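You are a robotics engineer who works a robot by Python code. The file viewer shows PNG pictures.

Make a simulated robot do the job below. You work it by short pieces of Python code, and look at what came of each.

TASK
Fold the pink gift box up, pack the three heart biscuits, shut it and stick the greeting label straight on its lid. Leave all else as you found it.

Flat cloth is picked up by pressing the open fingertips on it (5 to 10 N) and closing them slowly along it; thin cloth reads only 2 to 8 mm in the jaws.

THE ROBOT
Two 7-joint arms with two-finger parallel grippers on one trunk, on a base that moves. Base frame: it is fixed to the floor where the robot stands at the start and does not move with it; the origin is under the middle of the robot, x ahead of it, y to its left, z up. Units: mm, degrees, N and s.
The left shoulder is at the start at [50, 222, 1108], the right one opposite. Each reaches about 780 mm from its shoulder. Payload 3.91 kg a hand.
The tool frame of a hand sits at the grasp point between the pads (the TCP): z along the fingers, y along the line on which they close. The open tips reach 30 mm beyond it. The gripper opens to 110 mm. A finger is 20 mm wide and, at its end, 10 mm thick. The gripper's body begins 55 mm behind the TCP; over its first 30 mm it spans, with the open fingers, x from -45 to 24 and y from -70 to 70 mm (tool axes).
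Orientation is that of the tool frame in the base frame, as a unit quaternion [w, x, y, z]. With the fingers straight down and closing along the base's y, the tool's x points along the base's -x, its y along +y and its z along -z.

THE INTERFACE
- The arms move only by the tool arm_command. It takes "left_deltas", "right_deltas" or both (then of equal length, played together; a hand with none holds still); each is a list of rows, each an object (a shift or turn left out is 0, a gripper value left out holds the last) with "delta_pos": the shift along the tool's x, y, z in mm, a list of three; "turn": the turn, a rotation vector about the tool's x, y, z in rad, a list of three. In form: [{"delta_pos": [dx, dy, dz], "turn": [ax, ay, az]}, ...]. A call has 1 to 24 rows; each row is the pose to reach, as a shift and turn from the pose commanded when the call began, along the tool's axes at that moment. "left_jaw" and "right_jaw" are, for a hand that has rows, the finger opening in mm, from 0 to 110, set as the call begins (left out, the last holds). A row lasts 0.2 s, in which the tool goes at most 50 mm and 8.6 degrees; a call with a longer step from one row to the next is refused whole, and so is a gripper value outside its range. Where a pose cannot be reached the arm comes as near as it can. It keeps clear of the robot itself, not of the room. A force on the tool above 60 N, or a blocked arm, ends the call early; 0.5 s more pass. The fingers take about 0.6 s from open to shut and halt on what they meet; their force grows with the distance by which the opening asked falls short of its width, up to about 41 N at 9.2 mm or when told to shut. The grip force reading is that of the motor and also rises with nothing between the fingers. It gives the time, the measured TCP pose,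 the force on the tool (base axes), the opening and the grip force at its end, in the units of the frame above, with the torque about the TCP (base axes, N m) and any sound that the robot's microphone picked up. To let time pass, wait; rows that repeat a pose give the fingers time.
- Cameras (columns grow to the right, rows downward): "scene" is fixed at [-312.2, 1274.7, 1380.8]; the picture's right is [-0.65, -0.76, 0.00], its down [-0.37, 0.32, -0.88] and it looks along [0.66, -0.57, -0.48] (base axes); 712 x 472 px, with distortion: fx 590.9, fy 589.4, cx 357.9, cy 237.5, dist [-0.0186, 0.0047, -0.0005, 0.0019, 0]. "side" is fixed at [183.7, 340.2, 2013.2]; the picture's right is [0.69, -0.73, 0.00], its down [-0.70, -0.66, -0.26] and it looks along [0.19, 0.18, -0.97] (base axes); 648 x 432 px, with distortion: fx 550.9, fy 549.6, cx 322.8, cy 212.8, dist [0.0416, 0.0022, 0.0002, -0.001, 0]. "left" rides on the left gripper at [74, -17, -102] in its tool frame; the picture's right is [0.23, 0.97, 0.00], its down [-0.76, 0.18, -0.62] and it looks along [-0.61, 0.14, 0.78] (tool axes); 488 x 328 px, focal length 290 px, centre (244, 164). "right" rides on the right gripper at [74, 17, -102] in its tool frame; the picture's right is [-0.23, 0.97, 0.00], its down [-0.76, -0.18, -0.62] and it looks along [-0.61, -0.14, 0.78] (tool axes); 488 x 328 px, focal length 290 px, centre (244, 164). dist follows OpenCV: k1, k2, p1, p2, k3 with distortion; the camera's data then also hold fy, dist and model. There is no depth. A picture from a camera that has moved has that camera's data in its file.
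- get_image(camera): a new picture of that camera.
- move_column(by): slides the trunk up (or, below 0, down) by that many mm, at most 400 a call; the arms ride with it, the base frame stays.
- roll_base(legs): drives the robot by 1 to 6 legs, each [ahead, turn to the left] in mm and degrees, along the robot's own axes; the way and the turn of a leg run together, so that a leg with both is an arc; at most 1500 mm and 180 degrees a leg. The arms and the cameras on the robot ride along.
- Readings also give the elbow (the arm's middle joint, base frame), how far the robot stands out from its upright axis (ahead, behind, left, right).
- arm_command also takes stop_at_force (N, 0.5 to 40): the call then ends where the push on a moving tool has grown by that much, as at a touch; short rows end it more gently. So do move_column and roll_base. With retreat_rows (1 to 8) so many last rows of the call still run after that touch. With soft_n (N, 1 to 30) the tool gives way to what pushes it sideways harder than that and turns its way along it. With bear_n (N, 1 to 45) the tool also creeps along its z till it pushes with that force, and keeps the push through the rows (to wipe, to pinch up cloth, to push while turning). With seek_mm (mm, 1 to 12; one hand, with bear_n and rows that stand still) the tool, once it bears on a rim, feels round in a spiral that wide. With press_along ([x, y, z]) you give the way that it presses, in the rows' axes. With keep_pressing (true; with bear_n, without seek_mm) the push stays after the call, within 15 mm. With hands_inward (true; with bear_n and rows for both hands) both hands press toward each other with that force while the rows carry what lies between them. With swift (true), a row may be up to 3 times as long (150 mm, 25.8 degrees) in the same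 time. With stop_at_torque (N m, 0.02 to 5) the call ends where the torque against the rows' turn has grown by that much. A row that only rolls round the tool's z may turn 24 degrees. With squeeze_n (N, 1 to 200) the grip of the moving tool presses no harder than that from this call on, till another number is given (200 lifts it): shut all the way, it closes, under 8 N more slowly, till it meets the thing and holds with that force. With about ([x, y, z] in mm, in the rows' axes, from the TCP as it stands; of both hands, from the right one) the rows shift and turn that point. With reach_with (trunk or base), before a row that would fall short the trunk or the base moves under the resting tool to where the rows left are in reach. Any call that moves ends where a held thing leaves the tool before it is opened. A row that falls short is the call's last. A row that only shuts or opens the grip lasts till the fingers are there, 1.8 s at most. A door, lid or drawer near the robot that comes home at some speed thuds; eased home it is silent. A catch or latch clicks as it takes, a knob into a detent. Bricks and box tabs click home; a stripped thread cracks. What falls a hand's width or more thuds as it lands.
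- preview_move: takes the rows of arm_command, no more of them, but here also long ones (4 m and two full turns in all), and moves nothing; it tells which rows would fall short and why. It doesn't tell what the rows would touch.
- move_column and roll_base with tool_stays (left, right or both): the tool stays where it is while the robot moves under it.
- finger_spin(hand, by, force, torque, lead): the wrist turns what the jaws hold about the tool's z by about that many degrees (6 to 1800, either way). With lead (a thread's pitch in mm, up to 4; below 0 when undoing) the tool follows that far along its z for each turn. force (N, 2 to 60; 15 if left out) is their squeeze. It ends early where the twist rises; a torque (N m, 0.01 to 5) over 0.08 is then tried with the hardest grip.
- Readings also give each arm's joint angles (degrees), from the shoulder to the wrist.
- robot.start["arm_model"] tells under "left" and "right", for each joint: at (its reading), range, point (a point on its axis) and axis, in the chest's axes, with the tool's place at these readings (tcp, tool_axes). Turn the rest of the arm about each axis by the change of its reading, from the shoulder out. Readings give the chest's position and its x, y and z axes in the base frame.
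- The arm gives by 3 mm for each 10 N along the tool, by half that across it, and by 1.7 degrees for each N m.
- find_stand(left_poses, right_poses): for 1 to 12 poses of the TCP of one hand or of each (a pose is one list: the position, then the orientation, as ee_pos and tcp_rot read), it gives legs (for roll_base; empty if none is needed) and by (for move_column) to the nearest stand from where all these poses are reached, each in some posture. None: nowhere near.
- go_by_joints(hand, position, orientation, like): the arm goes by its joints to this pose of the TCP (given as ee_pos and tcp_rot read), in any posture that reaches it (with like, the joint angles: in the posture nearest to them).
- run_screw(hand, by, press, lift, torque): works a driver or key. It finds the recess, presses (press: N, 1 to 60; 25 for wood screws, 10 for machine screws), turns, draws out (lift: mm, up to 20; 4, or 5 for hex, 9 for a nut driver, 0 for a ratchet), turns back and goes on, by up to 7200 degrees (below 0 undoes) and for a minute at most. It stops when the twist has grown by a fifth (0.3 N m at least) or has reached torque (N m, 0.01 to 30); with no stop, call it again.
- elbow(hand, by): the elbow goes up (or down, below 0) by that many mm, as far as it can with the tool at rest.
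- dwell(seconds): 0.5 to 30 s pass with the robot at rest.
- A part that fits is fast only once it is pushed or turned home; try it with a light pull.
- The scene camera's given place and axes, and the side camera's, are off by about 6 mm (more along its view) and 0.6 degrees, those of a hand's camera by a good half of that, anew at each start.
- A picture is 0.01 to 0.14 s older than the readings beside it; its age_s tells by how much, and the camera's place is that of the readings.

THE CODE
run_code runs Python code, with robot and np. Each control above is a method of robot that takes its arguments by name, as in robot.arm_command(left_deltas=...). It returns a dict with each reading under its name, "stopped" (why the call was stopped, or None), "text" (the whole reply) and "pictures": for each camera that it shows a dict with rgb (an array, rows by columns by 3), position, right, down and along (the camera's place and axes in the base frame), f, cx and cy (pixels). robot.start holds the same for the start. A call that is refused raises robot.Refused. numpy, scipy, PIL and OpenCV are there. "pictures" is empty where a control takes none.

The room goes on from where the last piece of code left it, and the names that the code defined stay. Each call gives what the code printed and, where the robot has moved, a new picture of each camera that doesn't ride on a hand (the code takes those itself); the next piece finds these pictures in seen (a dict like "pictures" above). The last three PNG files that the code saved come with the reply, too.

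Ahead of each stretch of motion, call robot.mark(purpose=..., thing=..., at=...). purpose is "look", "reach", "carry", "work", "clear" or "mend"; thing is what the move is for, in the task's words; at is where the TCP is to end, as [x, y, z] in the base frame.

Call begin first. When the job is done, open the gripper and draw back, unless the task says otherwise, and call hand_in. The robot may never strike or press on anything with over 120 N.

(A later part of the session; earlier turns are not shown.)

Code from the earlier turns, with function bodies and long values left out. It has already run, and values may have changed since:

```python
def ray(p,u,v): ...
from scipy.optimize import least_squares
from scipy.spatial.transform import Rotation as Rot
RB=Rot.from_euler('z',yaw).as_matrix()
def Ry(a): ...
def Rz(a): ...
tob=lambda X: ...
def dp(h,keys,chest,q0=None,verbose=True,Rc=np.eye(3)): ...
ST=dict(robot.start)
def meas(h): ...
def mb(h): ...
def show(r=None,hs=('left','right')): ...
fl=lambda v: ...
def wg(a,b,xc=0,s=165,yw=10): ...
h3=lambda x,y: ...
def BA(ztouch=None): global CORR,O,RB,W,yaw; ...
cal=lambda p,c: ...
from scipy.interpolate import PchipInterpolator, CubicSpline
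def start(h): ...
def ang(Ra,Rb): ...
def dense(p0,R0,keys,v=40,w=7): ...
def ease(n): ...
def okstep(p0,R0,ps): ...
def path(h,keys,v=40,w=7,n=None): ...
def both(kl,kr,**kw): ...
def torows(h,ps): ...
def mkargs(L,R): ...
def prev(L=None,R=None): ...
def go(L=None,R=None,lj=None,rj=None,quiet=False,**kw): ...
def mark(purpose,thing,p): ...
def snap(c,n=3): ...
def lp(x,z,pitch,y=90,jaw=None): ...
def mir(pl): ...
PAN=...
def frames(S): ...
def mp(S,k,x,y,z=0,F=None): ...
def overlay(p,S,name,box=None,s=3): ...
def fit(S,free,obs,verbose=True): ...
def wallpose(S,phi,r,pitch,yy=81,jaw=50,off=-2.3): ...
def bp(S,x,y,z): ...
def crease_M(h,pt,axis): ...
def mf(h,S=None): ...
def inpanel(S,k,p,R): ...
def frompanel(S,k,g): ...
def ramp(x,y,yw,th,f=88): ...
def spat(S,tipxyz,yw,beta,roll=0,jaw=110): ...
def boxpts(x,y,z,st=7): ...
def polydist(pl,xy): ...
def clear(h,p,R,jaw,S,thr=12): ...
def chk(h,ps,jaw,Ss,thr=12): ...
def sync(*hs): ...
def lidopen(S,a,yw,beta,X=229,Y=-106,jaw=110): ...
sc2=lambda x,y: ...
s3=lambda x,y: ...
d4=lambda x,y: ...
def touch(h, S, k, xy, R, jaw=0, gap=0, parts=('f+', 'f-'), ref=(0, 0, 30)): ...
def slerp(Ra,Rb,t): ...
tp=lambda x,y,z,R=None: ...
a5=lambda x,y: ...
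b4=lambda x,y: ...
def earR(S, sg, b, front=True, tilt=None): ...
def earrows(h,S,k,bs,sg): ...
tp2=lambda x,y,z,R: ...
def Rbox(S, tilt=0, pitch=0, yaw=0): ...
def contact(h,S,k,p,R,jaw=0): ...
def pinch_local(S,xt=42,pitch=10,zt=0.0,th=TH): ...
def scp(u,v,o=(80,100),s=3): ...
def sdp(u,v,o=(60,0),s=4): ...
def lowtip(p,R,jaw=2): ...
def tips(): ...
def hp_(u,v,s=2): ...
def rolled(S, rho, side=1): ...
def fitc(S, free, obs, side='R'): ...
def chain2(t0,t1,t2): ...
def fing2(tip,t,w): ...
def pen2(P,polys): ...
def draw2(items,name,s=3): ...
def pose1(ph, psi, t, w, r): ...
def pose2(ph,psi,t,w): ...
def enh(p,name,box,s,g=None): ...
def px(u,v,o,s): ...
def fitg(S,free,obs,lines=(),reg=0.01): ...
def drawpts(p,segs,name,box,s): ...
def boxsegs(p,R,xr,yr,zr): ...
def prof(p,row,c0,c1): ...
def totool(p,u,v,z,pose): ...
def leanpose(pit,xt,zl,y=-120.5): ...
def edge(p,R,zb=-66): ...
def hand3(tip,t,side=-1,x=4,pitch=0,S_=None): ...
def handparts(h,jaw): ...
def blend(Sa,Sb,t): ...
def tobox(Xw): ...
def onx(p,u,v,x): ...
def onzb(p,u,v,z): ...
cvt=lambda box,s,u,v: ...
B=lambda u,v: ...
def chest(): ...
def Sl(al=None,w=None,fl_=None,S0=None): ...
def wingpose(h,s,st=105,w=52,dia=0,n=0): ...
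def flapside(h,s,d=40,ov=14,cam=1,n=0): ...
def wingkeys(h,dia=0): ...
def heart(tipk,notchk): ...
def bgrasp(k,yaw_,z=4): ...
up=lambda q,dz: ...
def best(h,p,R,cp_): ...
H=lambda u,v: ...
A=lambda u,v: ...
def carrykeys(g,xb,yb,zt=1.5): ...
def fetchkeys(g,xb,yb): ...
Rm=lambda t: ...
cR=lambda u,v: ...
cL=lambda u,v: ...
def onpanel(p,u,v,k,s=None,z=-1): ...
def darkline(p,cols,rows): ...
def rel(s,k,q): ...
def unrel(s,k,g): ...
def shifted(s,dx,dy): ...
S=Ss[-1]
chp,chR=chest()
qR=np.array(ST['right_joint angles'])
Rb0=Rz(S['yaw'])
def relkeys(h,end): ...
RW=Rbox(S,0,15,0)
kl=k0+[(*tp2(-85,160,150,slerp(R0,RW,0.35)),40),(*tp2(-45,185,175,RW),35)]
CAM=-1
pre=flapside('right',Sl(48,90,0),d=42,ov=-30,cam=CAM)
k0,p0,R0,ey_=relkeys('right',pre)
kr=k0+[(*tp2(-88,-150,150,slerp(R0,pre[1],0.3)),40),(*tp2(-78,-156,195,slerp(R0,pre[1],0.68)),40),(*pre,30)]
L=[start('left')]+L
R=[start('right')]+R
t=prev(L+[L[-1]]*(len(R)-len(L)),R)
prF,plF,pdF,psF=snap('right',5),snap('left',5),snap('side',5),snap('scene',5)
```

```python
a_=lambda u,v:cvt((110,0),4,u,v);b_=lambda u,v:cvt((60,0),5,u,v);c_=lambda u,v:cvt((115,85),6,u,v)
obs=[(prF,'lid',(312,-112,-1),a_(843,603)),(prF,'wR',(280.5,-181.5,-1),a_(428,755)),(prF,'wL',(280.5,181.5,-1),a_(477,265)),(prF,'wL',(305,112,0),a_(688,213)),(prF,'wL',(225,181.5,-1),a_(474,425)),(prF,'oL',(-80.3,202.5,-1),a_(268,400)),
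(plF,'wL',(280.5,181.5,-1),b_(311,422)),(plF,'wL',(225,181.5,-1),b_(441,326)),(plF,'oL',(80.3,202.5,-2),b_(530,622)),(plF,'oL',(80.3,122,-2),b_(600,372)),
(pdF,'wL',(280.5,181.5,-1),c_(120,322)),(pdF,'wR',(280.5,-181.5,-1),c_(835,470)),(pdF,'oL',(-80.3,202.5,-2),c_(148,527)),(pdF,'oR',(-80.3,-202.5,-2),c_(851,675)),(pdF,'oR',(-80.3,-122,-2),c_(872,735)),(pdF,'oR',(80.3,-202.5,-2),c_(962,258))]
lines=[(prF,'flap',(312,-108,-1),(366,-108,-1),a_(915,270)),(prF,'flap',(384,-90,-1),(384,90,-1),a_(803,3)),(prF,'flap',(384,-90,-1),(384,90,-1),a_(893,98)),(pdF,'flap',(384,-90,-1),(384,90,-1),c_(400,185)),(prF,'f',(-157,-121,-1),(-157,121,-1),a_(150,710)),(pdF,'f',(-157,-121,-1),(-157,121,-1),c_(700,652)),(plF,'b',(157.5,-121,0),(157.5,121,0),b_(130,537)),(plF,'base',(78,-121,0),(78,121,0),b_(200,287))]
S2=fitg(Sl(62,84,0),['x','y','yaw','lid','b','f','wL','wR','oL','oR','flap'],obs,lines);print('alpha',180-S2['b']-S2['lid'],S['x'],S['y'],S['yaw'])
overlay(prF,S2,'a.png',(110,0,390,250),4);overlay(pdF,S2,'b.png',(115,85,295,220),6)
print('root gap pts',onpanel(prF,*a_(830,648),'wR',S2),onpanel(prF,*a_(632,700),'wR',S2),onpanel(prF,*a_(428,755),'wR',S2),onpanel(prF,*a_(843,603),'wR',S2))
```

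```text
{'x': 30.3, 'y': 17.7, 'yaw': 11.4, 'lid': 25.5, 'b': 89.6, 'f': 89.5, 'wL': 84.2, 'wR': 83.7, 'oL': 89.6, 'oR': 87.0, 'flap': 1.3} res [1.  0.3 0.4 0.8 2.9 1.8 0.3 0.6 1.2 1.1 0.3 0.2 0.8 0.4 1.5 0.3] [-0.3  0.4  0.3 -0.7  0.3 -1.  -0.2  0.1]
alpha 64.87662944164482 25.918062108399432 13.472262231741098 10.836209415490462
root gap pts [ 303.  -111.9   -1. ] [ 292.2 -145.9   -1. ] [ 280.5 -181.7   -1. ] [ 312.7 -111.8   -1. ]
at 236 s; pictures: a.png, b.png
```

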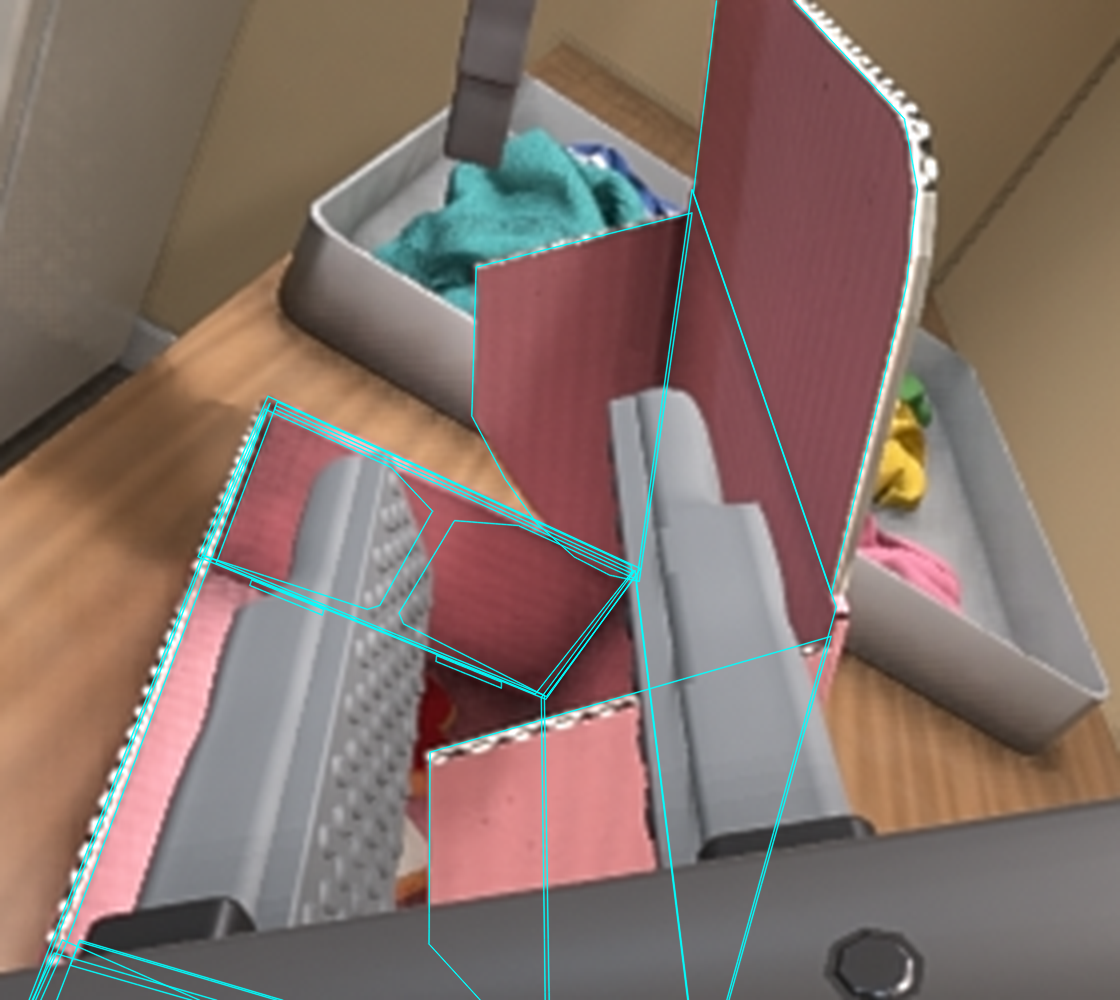

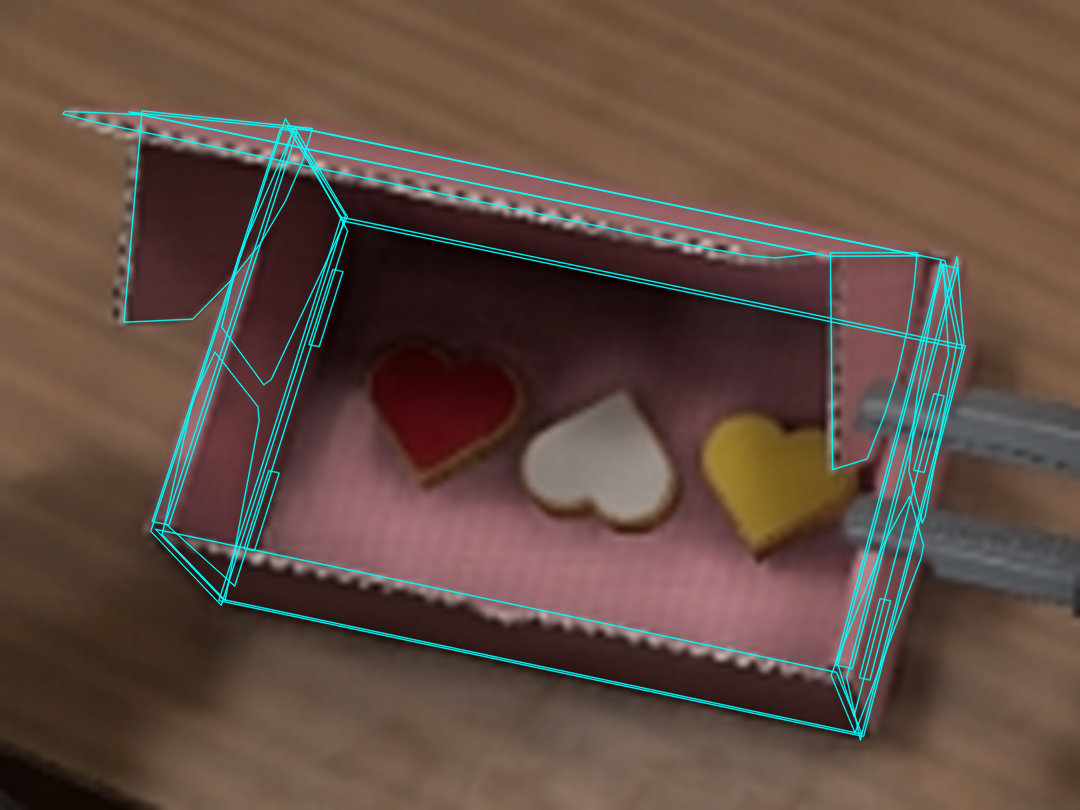

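```python
S=dict(S2);S['oL']=S['oR']=90
def ontoolx(p,h,u,v,x):
    o,rr=ray(p,u,v);pt,Rt=mb(h);a=Rt.T@(tob(o)-pt);b=Rt.T@RB.T@rr;return a+b*(x-a[0])/b[0]
for uv in((611,404),(640,394),(690,395),(722,505),(757,503),(625,545),(800,650),(648,840),(843,818)): print(uv,ontoolx(prF,'right',*a_(*uv),10))
for uv in((388,453),(335,462),(285,590),(243,603),(305,925),(140,905)): print(uv,ontoolx(prF,'right',*a_(*uv),10))
al0=180-S['b']-S['lid'];FP=dict(d=43,ov=9,cam=CAM)
pre=flapside('right',S,d=43,ov=-14,cam=CAM);gF=flapside('right',S,**FP)
Rr1=path('right',[(*pre,25),(*gF,10)]);chk('right',Rr1,26,S,7);prev(None,Rr1)
ts=ease(17);Ss=[Sl(al0+(34-al0)*t,None,S['flap']+(103-S['flap'])*t) for t in ts];Rr2=[flapside('right',s,**FP) for s in Ss]
print(okstep(*gF,Rr2));chk('right',Rr2[8::2],2,Ss[8::2],6);prev(None,Rr1[-1:]+Rr2)
```

```text
(611, 404) [10.  15.1 29. ]
(640, 394) [10.  18.8 30. ]
(690, 395) [10.  24.7 27. ]
(722, 505) [10.  25.3  1.5]
(757, 503) [10.  28.7  0.6]
(625, 545) [10.  15.  -2.3]
(800, 650) [ 10.   28.8 -23.5]
(648, 840) [ 10.   14.2 -42.1]
(843, 818) [ 10.   28.4 -43. ]
(388, 453) [ 10.  -13.3  28.8]
(335, 462) [ 10.  -20.4  29.5]
(285, 590) [ 10.  -22.3   2. ]
(243, 603) [ 10.  -26.9   1.1]
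(305, 925) [ 10.  -12.3 -45. ]
(140, 905) [ 10.  -27.1 -40.3]
PREVIEW 0 6 every row is in reach
False
right 0 [('f+', 'flap', 0), ('f-', 'flap', 0)]
right 1 [('f+', 'flap', 0), ('f-', 'flap', 0)]
right 2 [('f+', 'flap', 0), ('f-', 'flap', 0)]
right 3 [('f+', 'flap', 0), ('f-', 'flap', 0), ('f-', 'wR', 3)]
right 4 [('f+', 'flap', 0), ('f-', 'flap', 0), ('f-', 'wR', 0)]
PREVIEW 0 18 every row is in reach
at 236 s; pictures: scene, side
```

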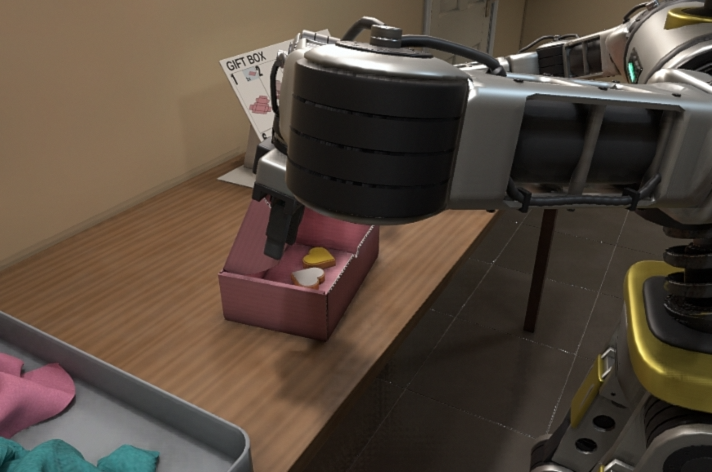

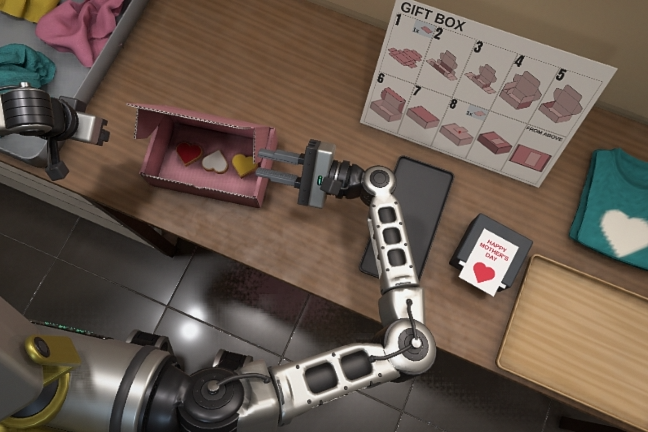

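```python
FP=dict(d=43,ov=14,cam=CAM)
pre=flapside('right',S,d=43,ov=-13,cam=CAM);gF=flapside('right',S,**FP)
R=path('right',[(*pre,25),(*gF,12)]);chk('right',R,26,S,7)
mark('reach','front flap of the lid',gF[0])
r=go(R=R,quiet=True);show(None,('right',))
prG=snap('right');overlay(prG,S,'a.png',(110,0,390,250),4)
```

```text
> right joints allow a turn about the tool's z of: [110.0, -260.0]
t=237.6 right: tcp [  51.4 -103.5  255.2] z [-0.2, 0.98, -0.0] x [-0.44, -0.09, 0.89] F [ 0.3 -0.5 -0.2] T [-0.02, 0.02, 0.03] jaw 26.0 0.1 q [51, 43, -47, 75, 148, -71, 69]
at 238 s; pictures: scene, side, a.png
```

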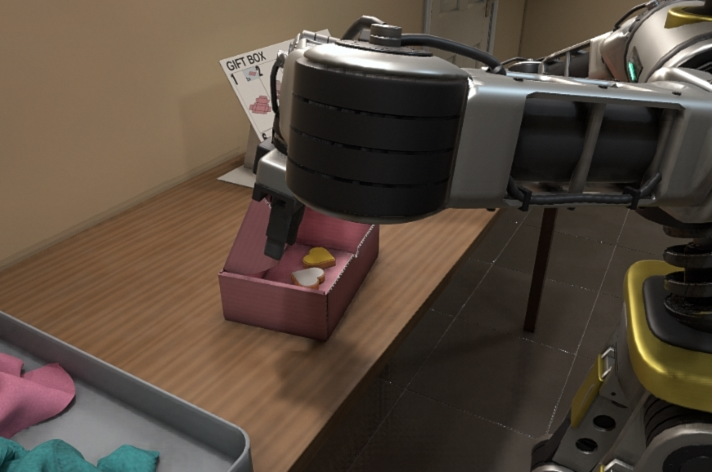

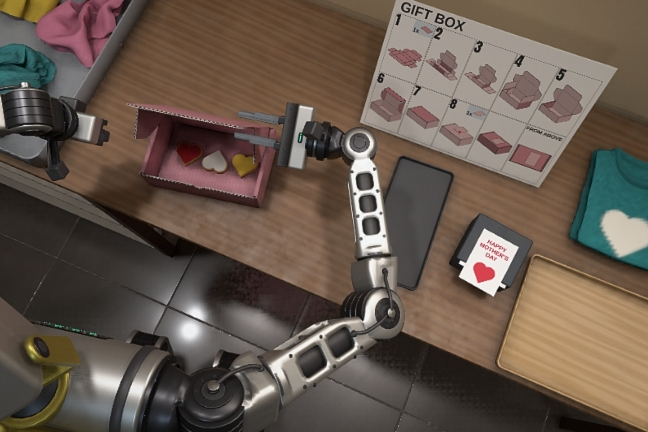

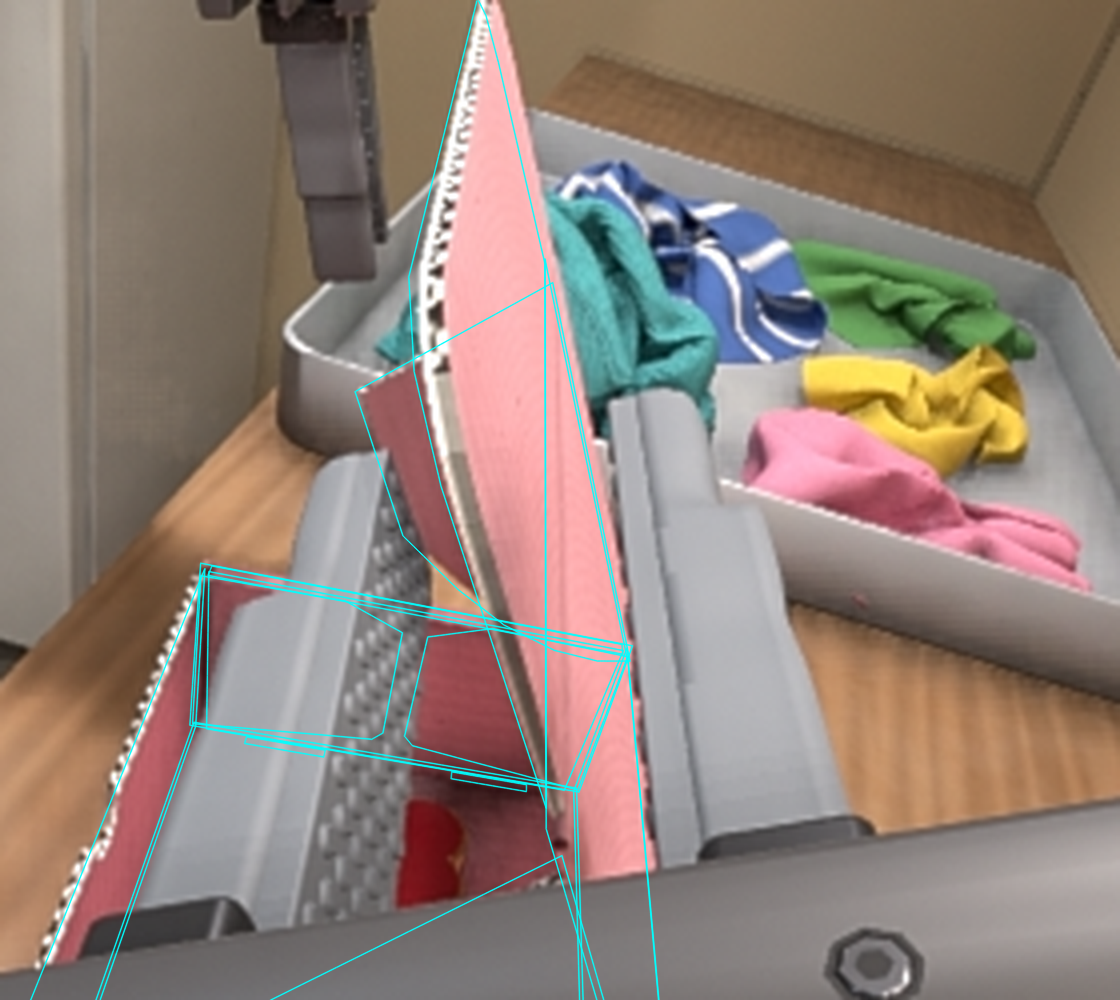

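```python
r=go(R=[gF],rj=0,squeeze_n=32,quiet=True);show(None,('right',))
ts=ease(21);Ss=[Sl(al0+(33-al0)*t,None,S['flap']+(102.5-S['flap'])*t) for t in ts];FP['d']=43.5
R=[flapside('right',s,**FP) for s in Ss];print(okstep(*gF,R));t=prev(None,R)
if 'every row is in reach' in t and 1<ST['right_grip_width']<4:
    mark('work','front flap of the lid',R[-1][0])
    r=go(R=R,quiet=True);show(r,('right',));S=Ss[-1]
    pr=snap('right');overlay(pr,S,'a.png',None,2);pd=snap('side');overlay(pd,S,'b.png',(115,85,295,220),6);pl=snap('left');overlay(pl,S,'c.png',None,2)
```

```text
> right joints allow a turn about the tool's z of: [110.0, -260.0]
t=238.4 right: tcp [  51.3 -103.1  255.4] z [-0.2, 0.98, -0.0] x [-0.44, -0.09, 0.9] F [0.2 0.9 0.2] T [0.18, 0.05, -0.06] jaw 2.0 40.6 q [51, 43, -47, 75, 148, -71, 69]
True
PREVIEW 0 21 every row is in reach
  > right joints allow a turn about the tool's z of: [260.0, -110.0]
  > right joints allow a turn about the tool's z of: [260.0, -110.0]
t=243.1 right: tcp [  -6.3 -115.1  122.4] z [-0.19, 0.98, -0.01] x [-0.35, -0.08, -0.93] F [ 0.4 -0.6 -0.3] T [-0.26, 0.24, -0.03] jaw 1.6 41.3 q [22, 29, -18, 76, 123, -82, -68]
at 243 s; pictures: scene, side, a.png, b.png, c.png
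```

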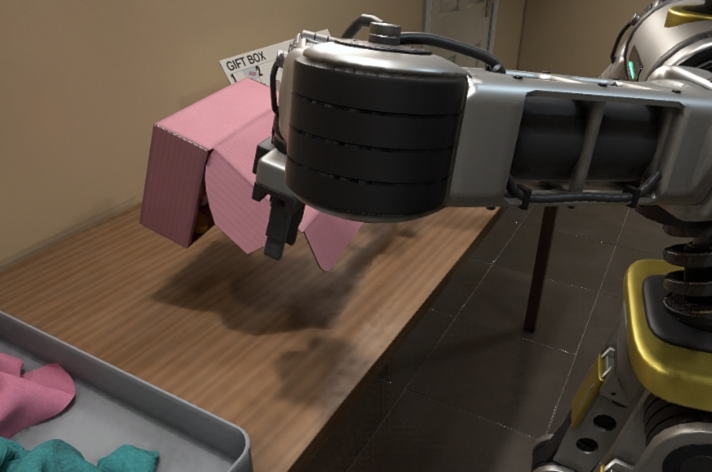

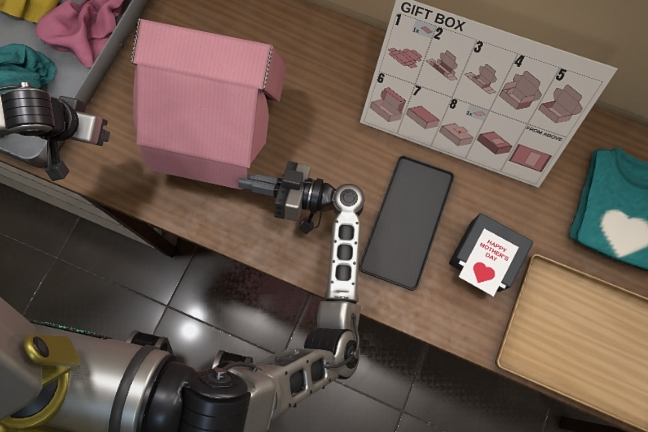

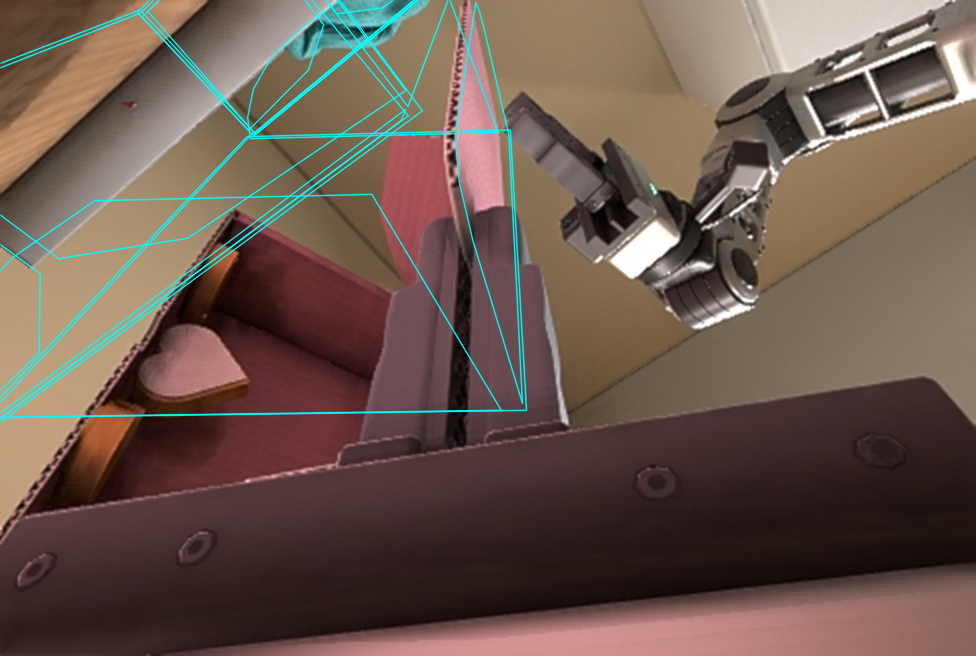

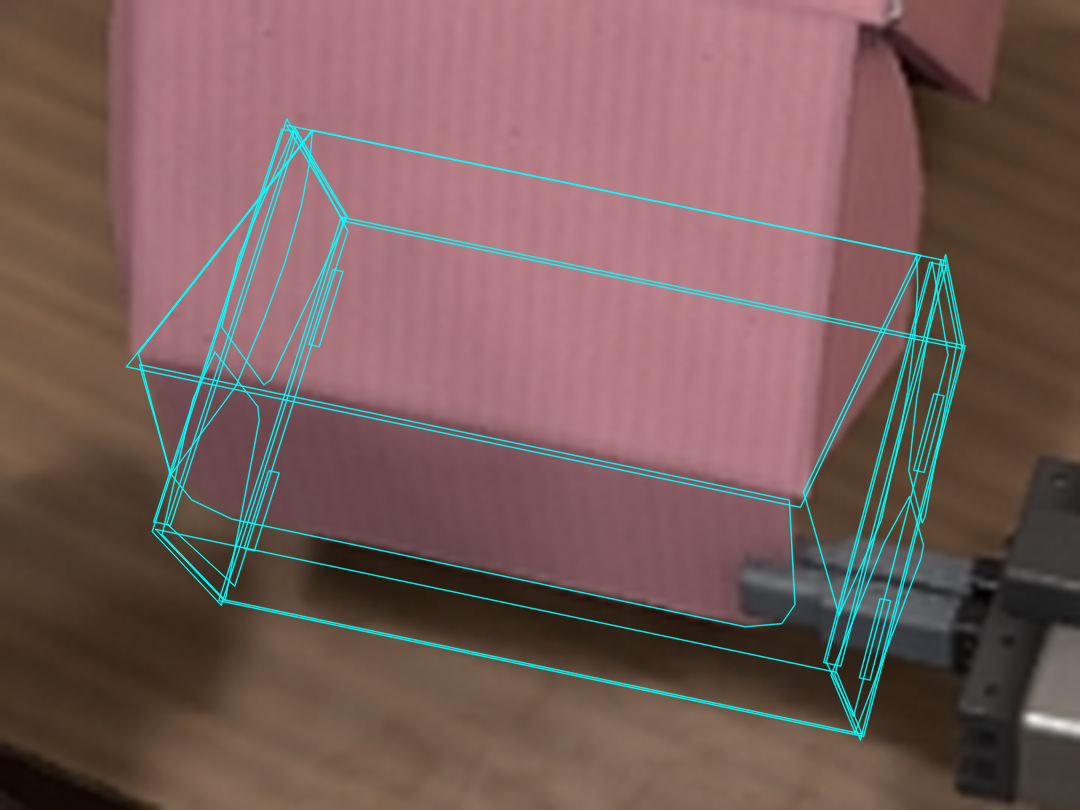

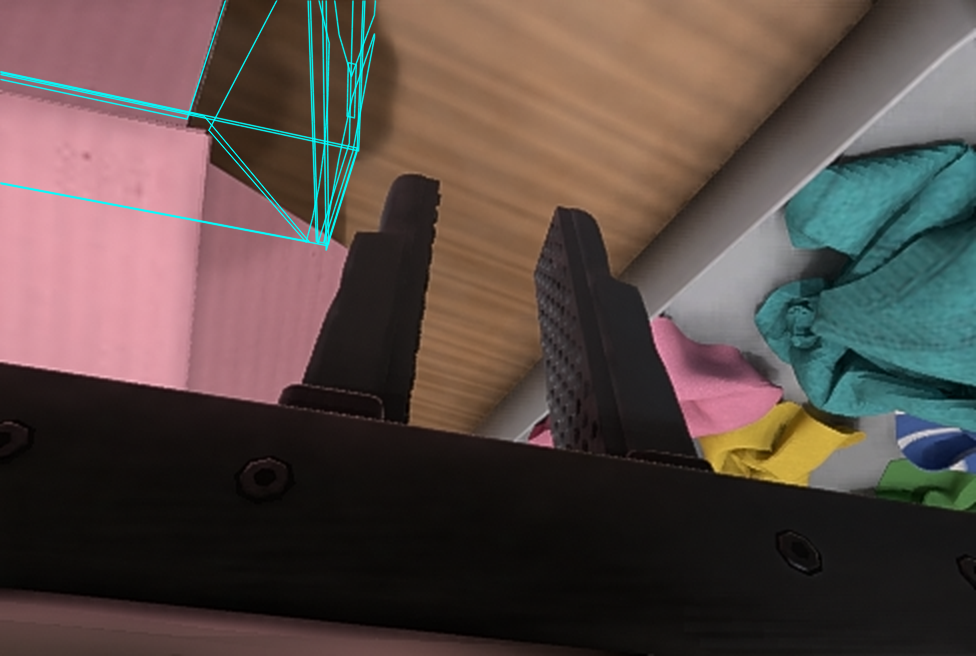

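```python
S_tab=dict(S2);S_tab['oL']=S_tab['oR']=90;S_plan=dict(S)
prM,plM,pdM,psM=snap('right',5),snap('left',5),snap('side',5),snap('scene',5)
enh(prM,'a.png',(0,40,280,280),4,0.7);enh(psM,'b.png',(125,65,375,285),4);enh(pdM,'c.png',(115,5,305,205),5)
```

```text
at 243 s; pictures: a.png, b.png, c.png
```

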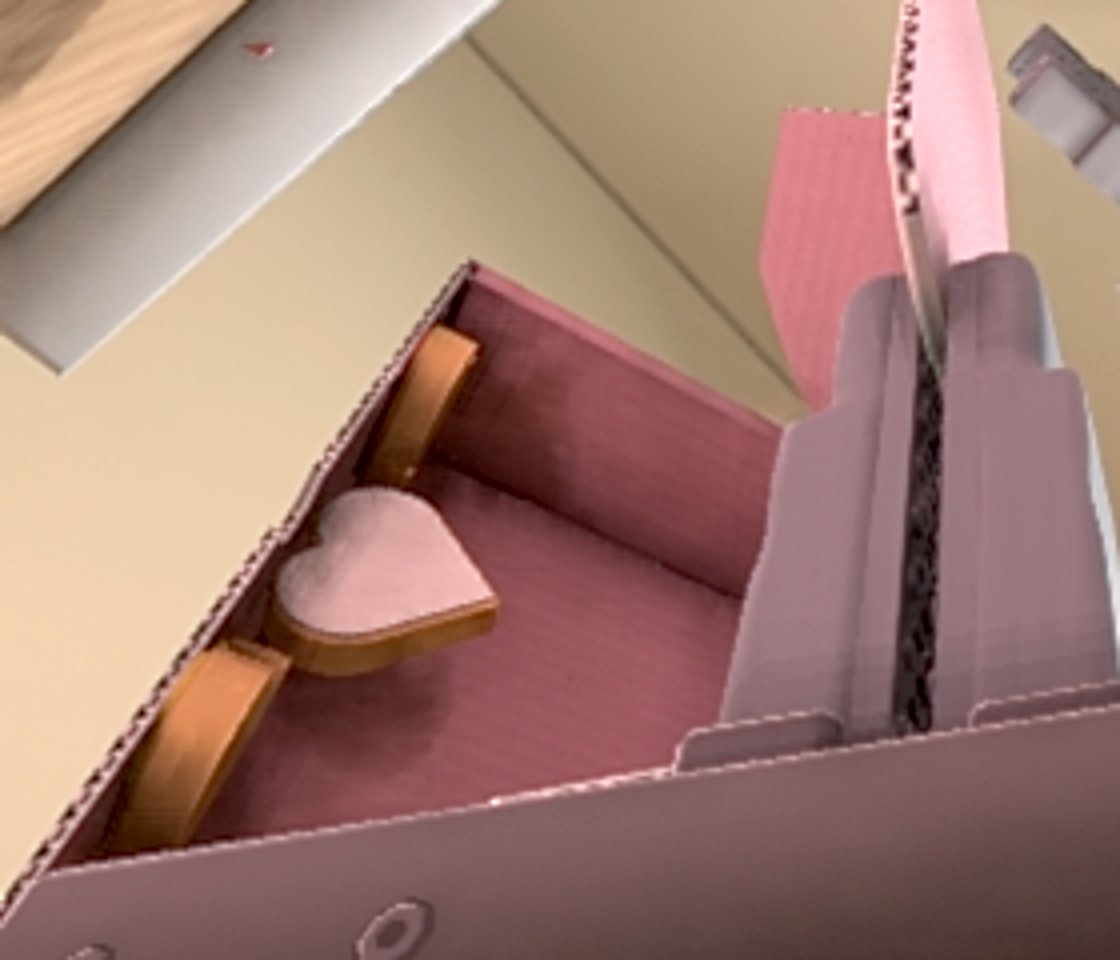

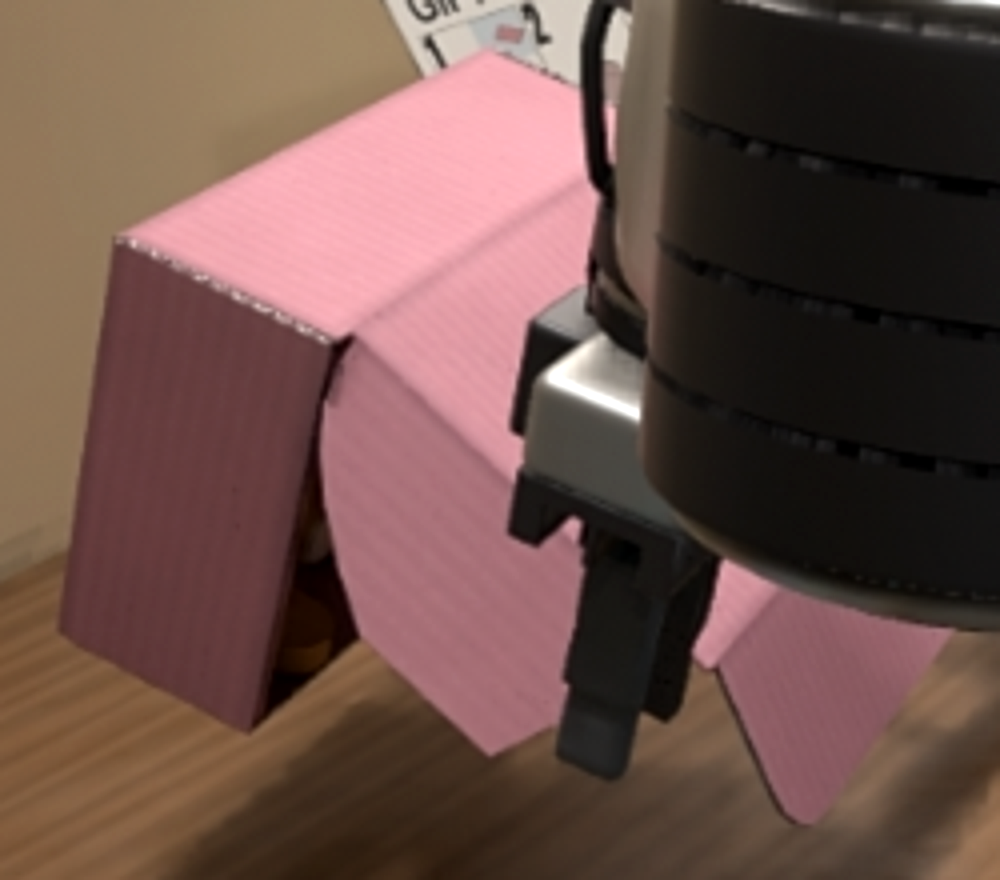

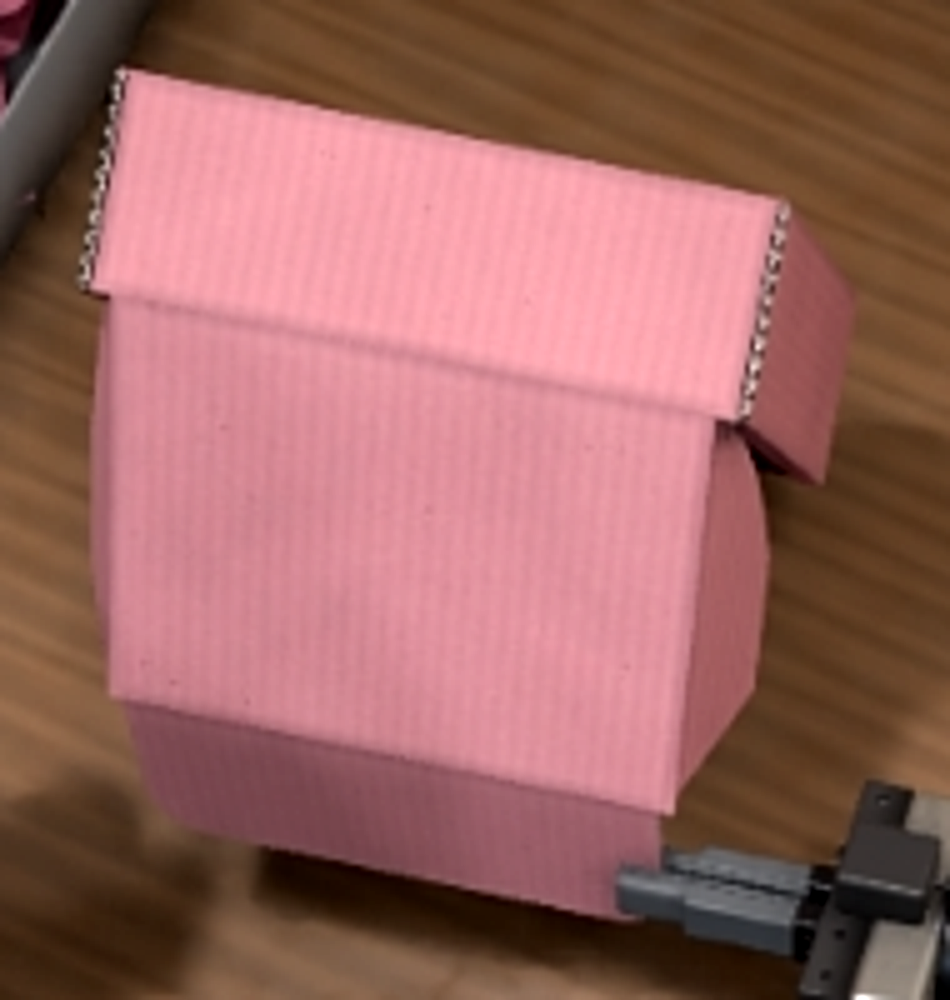

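```python
a_=lambda u,v:cvt((0,40),4,u,v);b_=lambda u,v:cvt((125,65),4,u,v);c_=lambda u,v:cvt((115,5),5,u,v)
obs=[(psM,'oL',(80.3,122,-2),b_(118,238)),(psM,'oL',(80.3,202.5,-2),b_(331,343)),(psM,'oL',(-80.3,122,-2),b_(59,630)),(psM,'oL',(-80.3,202.5,-2),b_(248,734)),(psM,'oR',(80.3,-122,-2),b_(488,50)),(psM,'wL',(280.5,181.5,-2),b_(492,757)),(psM,'wL',(225,181.5,-2),b_(358,635)),(psM,'lid',(312,112,-2),b_(708,669)),
(pdM,'oL',(80.3,122,-1),c_(121,70)),(pdM,'oL',(80.3,202.5,-1),c_(85,290)),(pdM,'oR',(80.3,-122,-1),c_(784,203)),(pdM,'oR',(80.3,-202.5,-1),c_(741,422)),(pdM,'oR',(-80.3,-122,-2),c_(855,297)),(pdM,'oR',(-80.3,-202.5,-2),c_(823,485)),(pdM,'lid',(312,112,-2),c_(110,694)),(pdM,'lid',(312,-112,-2),c_(674,814)),(pdM,'wR',(280.5,-181.5,-2),c_(754,688)),
(prM,'oL',(-80.3,202.5,-1),a_(473,262)),(prM,'wL',(280.5,181.5,0),a_(786,108)),(prM,'wL',(225,181.5,0),a_(760,265))]
lines=[(pdM,'flap',(384,-90,-2),(384,90,-2),c_(400,876)),(prM,'f',(-157,-121,-1),(-157,121,-1),a_(130,735)),(prM,'f',(-157,-121,-1),(-157,121,-1),a_(385,385))]
S0_=dict(S_plan);S0_.update(x=230,y=50,z=170,pitch=-105,lid=15,flap=45,wL=70,wR=70)
SM=fitg(S0_,['x','y','z','yaw','pitch','roll','lid','flap','wL','wR','b','f','oL','oR'],obs,lines,reg=0.003)
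print('alpha rel',180-SM['b']-SM['lid'])
overlay(prM,SM,'a.png',(0,40,280,280),4);overlay(psM,SM,'b.png',(125,65,375,285),4)
for k,xy in(('f',(-157,121)),('f',(-157,-121)),('base',(-79,122)),('base',(-79,-122)),('base',(79,0)),('lid',(157.5,0)),('lid',(312,112)),('lid',(312,-112)),('flap',(384,0))): print(k,xy,Rz(-11.4)@(mp(SM,k,*xy,0)-bp(S_tab,0,0,0)))
print(rel(SM,'flap',mb('right')))
```

```text
{'x': 200.2, 'y': 49.7, 'z': 212.6, 'yaw': 8.9, 'pitch': -110.1, 'roll': 2.2, 'lid': 20.0, 'flap': 26.3, 'wL': 60.4, 'wR': 81.1, 'b': 90.0, 'f': 87.7, 'oL': 88.6, 'oR': 89.5} res [0.5 1.6 0.7 0.7 0.8 0.9 1.6 0.4 1.8 0.4 0.4 0.8 0.7 0.8 0.5 0.9 0.4 1.4 1.6 0.2] [-0.  -0.2  0.3]
alpha rel 69.98676660725764
f (-157, 121) [129.5 117.8 108.3]
f (-157, -121) [ 127.4 -124.1  111.5]
base (-79, 122) [201.1 118.6 136.8]
base (-79, -122) [ 198.9 -125.4  139.9]
base (79, 0) [145.8  -1.  286.7]
lid (157.5, 0) [ 73.6  -0.8 259.3]
lid (312, 112) [-43.6 111.  158.4]
lid (312, -112) [ -45.5 -113.   161.3]
flap (384, 0) [-73.1  -1.6  94.2]
(array([ 354.8, -121.5,    0.4]), array([[ 1.,  0., -0.],
       [ 0., -0.,  1.],
       [ 0., -1., -0.]]))
at 243 s; pictures: a.png, b.png
```

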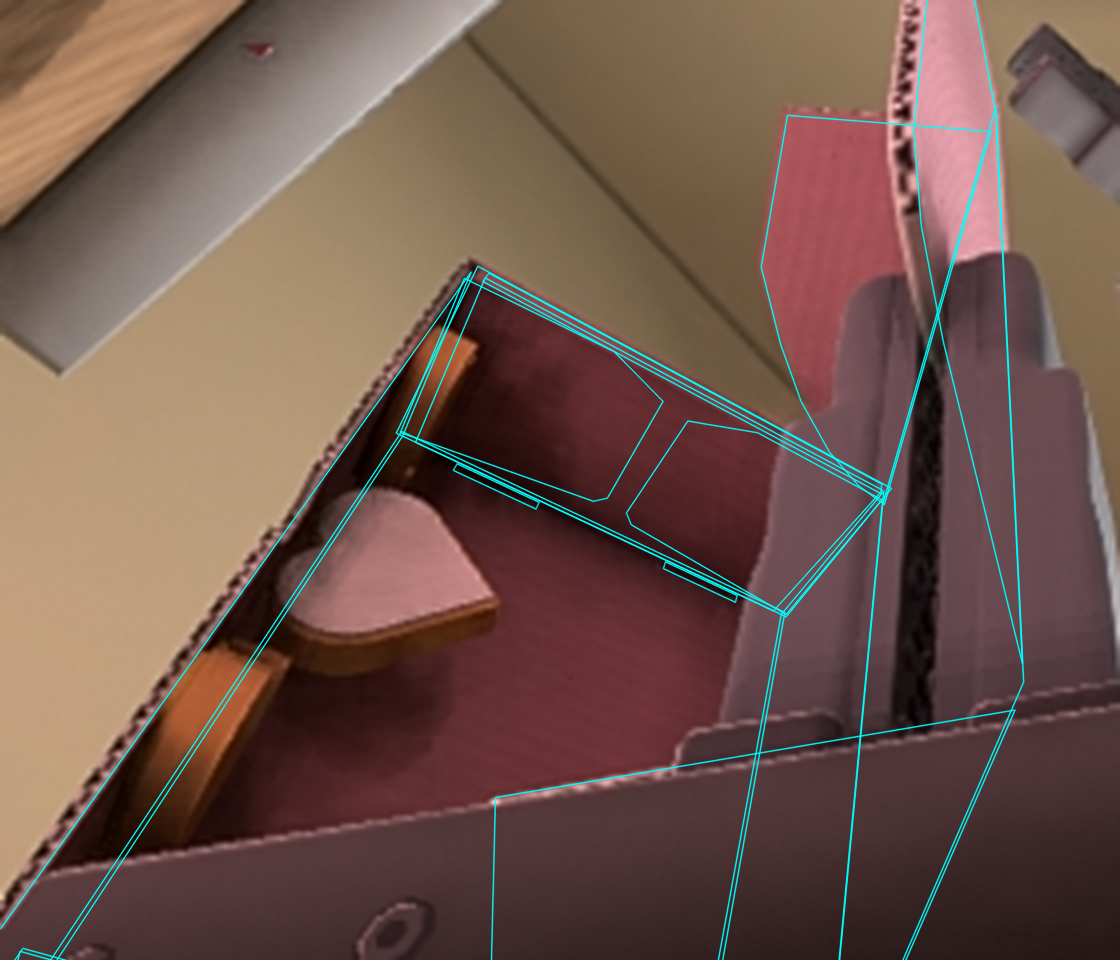

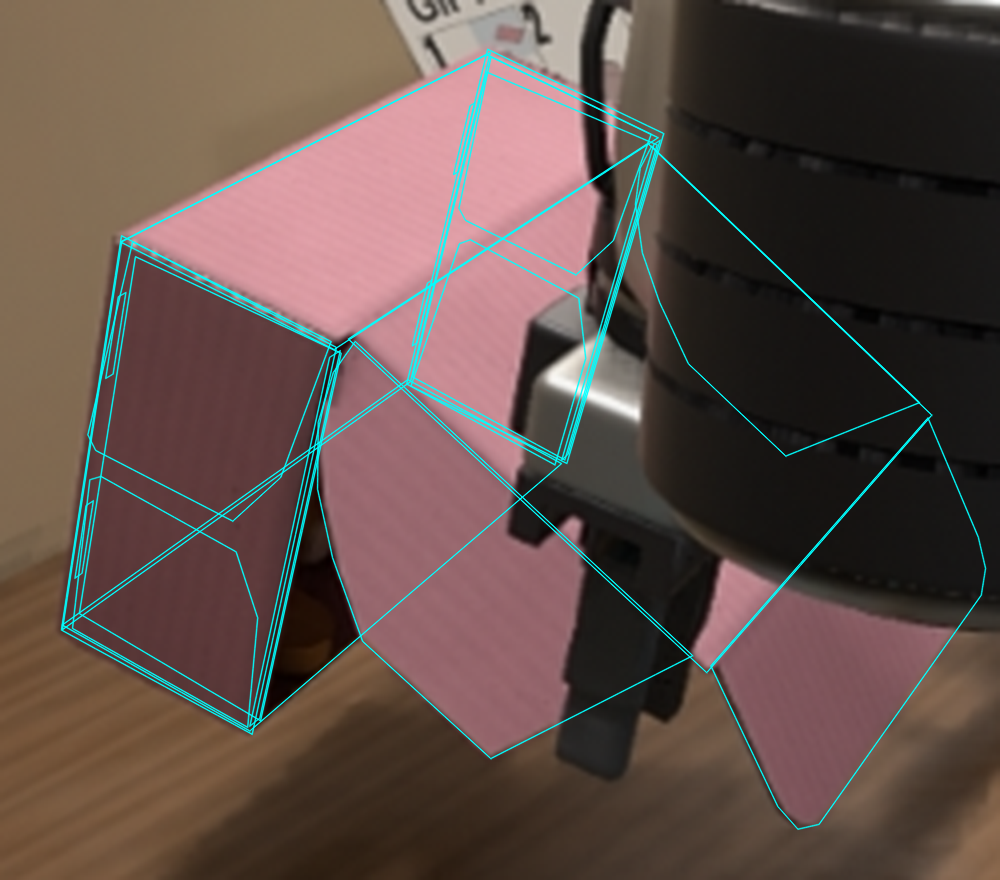

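```python
Rt=Rz(11.4);Ot=bp(S_tab,0,0,0)
def boxat(th,Ex,Ez,y,phi,al=70,piv=(-79,-2)):
    s=dict(SM);s.update(yaw=11.4,roll=0,pitch=th,b=90,f=89,oL=90,oR=90,flap=phi,lid=90-al)
    c=Ot+Rt@(np.array([Ex,y,Ez])-Ry(th)@np.array([piv[0],0,piv[1]]));s.update(x=c[0],y=c[1],z=c[2]);return s
# model state that matches the commanded hand pose
pc,Rc_=start('right')
def resid(x):
    q=flapside('right',boxat(x[0],x[1],x[2],x[3],26.3),**FP);return np.r_[q[0]-pc,100*Rot.from_matrix(q[1]@Rc_.T).as_rotvec()]
sol=least_squares(resid,[-110,200,138,0]);print(sol.x,sol.fun);th0,Ex0,Ez0,y0=sol.x
lip0=np.array([Ex0,0,Ez0])+Ry(th0)@np.array([0,0,79.]);print(lip0)
ks=np.array([0,0.25,0.5,0.75,1.0])
thf=PchipInterpolator(ks,[th0,-86,-70,-58,-48]);phf=PchipInterpolator(ks,[26.3,26.3,26,24,21])
E1=lip0+[-8,0,-4]-Ry(-86)@np.array([0,0,79.])
Exf=PchipInterpolator(ks,[Ex0,E1[0],105,-10,-72]);Ezf=PchipInterpolator(ks,[Ez0,E1[2],66,30,-2])
ts=ease(24);SsA=[boxat(float(thf(t)),float(Exf(t)),float(Ezf(t)),y0-14*min(1,t*2),float(phf(t))) for t in ts]
RA_=[flapside('right',s,**FP) for s in SsA];print(okstep(pc,Rc_,RA_))
pl0=mb('left')
for s,q in list(zip(SsA,RA_))[::2]:
    F=frames(s);zmin=min(mp(s,k,x,y,0,F)[2] for k,v in PAN.items() for x,y in v[3])
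    print(round(s['pitch']),Rt.T@(q[0]-Ot),'lip',(Rt.T@(mp(s,'f',-157,0,0,F)-Ot))[[0,2]],'zmin',round(zmin),clear('left',*pl0,26,s,22),[c for c in clear('right',*q,2,s,12) if c[1]!='flap'])
ts=ease(13);SsB=[boxat(-48*(1-t),-72,-2,y0-14,21-9*min(1,2*t),69) for t in ts];RB2=[flapside('right',s,**FP) for s in SsB];print(okstep(*RA_[-1],RB2))
for s,q in list(zip(SsB,RB2))[::2]: print(round(s['pitch']),Rt.T@(q[0]-Ot),clear('left',*pl0,26,s,22))
prev(None,RA_);prev(None,RA_+RB2)
```

```text
[-113.2  197.8  153.5    0. ] [-0.   0.  -0.   0.  -0.   0.1]
[125.2   0.  122.4]
True
-110 [ -66.7 -124.6  131.7] lip [123.7 122.4] zmin 105 [] []
-99 [ -65.9 -127.1  166.9] lip [119.6 122.7] zmin 121 [] []
-90 [ -58.5 -129.6  193.6] lip [117.7 120.6] zmin 120 [] []
-83 [ -52.  -132.   209.9] lip [113.5 115.2] zmin 105 [] []
-77 [ -69.6 -134.5  217.5] lip [ 85.3 106.1] zmin 88 [] []
-72 [ -98.7 -136.9  221.2] lip [45.6 96.3] zmin 71 [] []
-67 [-124.8 -138.   224.7] lip [ 8.8 88.1] zmin 57 [] []
-63 [-156.2 -138.   227.4] lip [-33.   80.7] zmin 44 [] []
-59 [-182.8 -138.   229. ] lip [-70.   73.4] zmin 32 [] []
-55 [-197.7 -138.   229.4] lip [-95.3  66. ] zmin 21 [] []
-52 [-207.9 -138.   228.8] lip [-115.7   58.7] zmin 10 [] []
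-49 [-212.  -138.   227.6] lip [-128.9   52.1] zmin 0 [] []
True
-46 [-204.1 -138.   230. ] []
-38 [-169.3 -138.   248.7] []
-29 [-131.7 -138.   262.1] []
-21 [ -92.7 -138.   269.1] []
-13 [ -54.  -138.   269.3] []
-5 [ -15.6 -138.   264. ] []
0 [   6.9 -138.   258.2] []
PREVIEW 0 24 every row is in reach
PREVIEW 0 24 every row is in reach
at 243 s; pictures: scene, side
```

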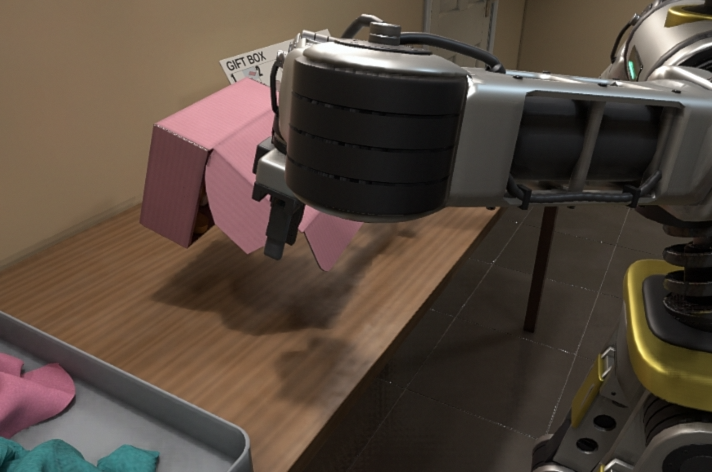

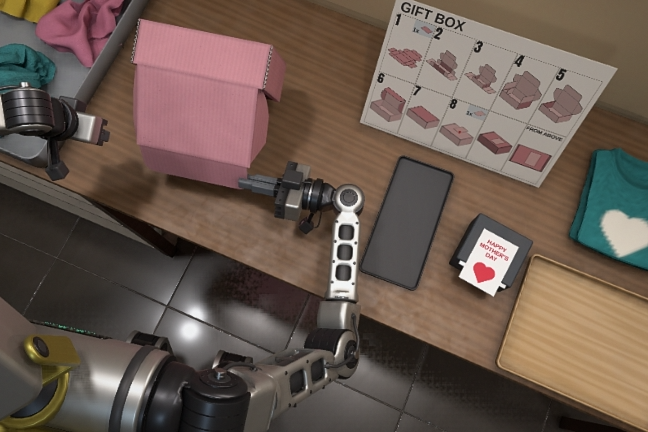

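```python
def resid(x):
    q=flapside('right',boxat(x[0],x[1],x[2],x[3],29.4),**FP);return np.r_[q[0]-pc,100*Rot.from_matrix(q[1]@Rc_.T).as_rotvec()]
th0,Ex0,Ez0,y0=least_squares(resid,[-110,200,138,0]).x;print(th0,Ex0,Ez0)
lip0=np.array([Ex0,0,Ez0])+Ry(th0)@np.array([0,0,79.]);E1=lip0+[-14,0,0]-Ry(-87)@np.array([0,0,79.])
ks=np.array([0,0.25,0.46,0.68,0.86,1.0])
thf=PchipInterpolator(ks,[th0,-87,-73,-61,-52,-45]);phf=PchipInterpolator(ks,[29.4,29.4,29.4,28,26,23])
Exf=PchipInterpolator(ks,[Ex0,E1[0],115,-5,-64,-72]);Ezf=PchipInterpolator(ks,[Ez0,E1[2],84,48,22,-2])
ts=ease(24);SsA=[boxat(float(thf(t)),float(Exf(t)),float(Ezf(t)),y0-14*min(1,t*2),float(phf(t))) for t in ts]
RA_=[flapside('right',s,**FP) for s in SsA];print(okstep(pc,Rc_,RA_));t=prev(None,RA_)
if 'every row is in reach' in t:
    mark('mend','gift box',RA_[-1][0])
    r=go(R=RA_,quiet=True);show(r,('right',));S=SsA[-1]
    pr=snap('right');overlay(pr,S,'a.png',None,2);pd=snap('side');overlay(pd,S,'b.png',(95,85,315,260),5);ps=snap('scene');overlay(ps,S,'c.png',(200,120,480,350),4)
```

```text
-110.10000000005535 197.02862604455515 140.1058816274353
True
PREVIEW 0 24 every row is in reach
  > right joints allow a turn about the tool's z of: [180.0, -210.0]
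  > right joints allow a turn about the tool's z of: [180.0, -210.0]
t=248.2 right: tcp [-138.2 -156.2  233.6] z [-0.2, 0.98, -0.0] x [-0.98, -0.2, 0.03] F [-0.4  0.4  0.2] T [0.09, 0.06, 0.09] jaw 1.6 41.3 q [-4, 60, -8, 120, 145, -61, 8]
at 248 s; pictures: scene, side, a.png, b.png, c.png
```

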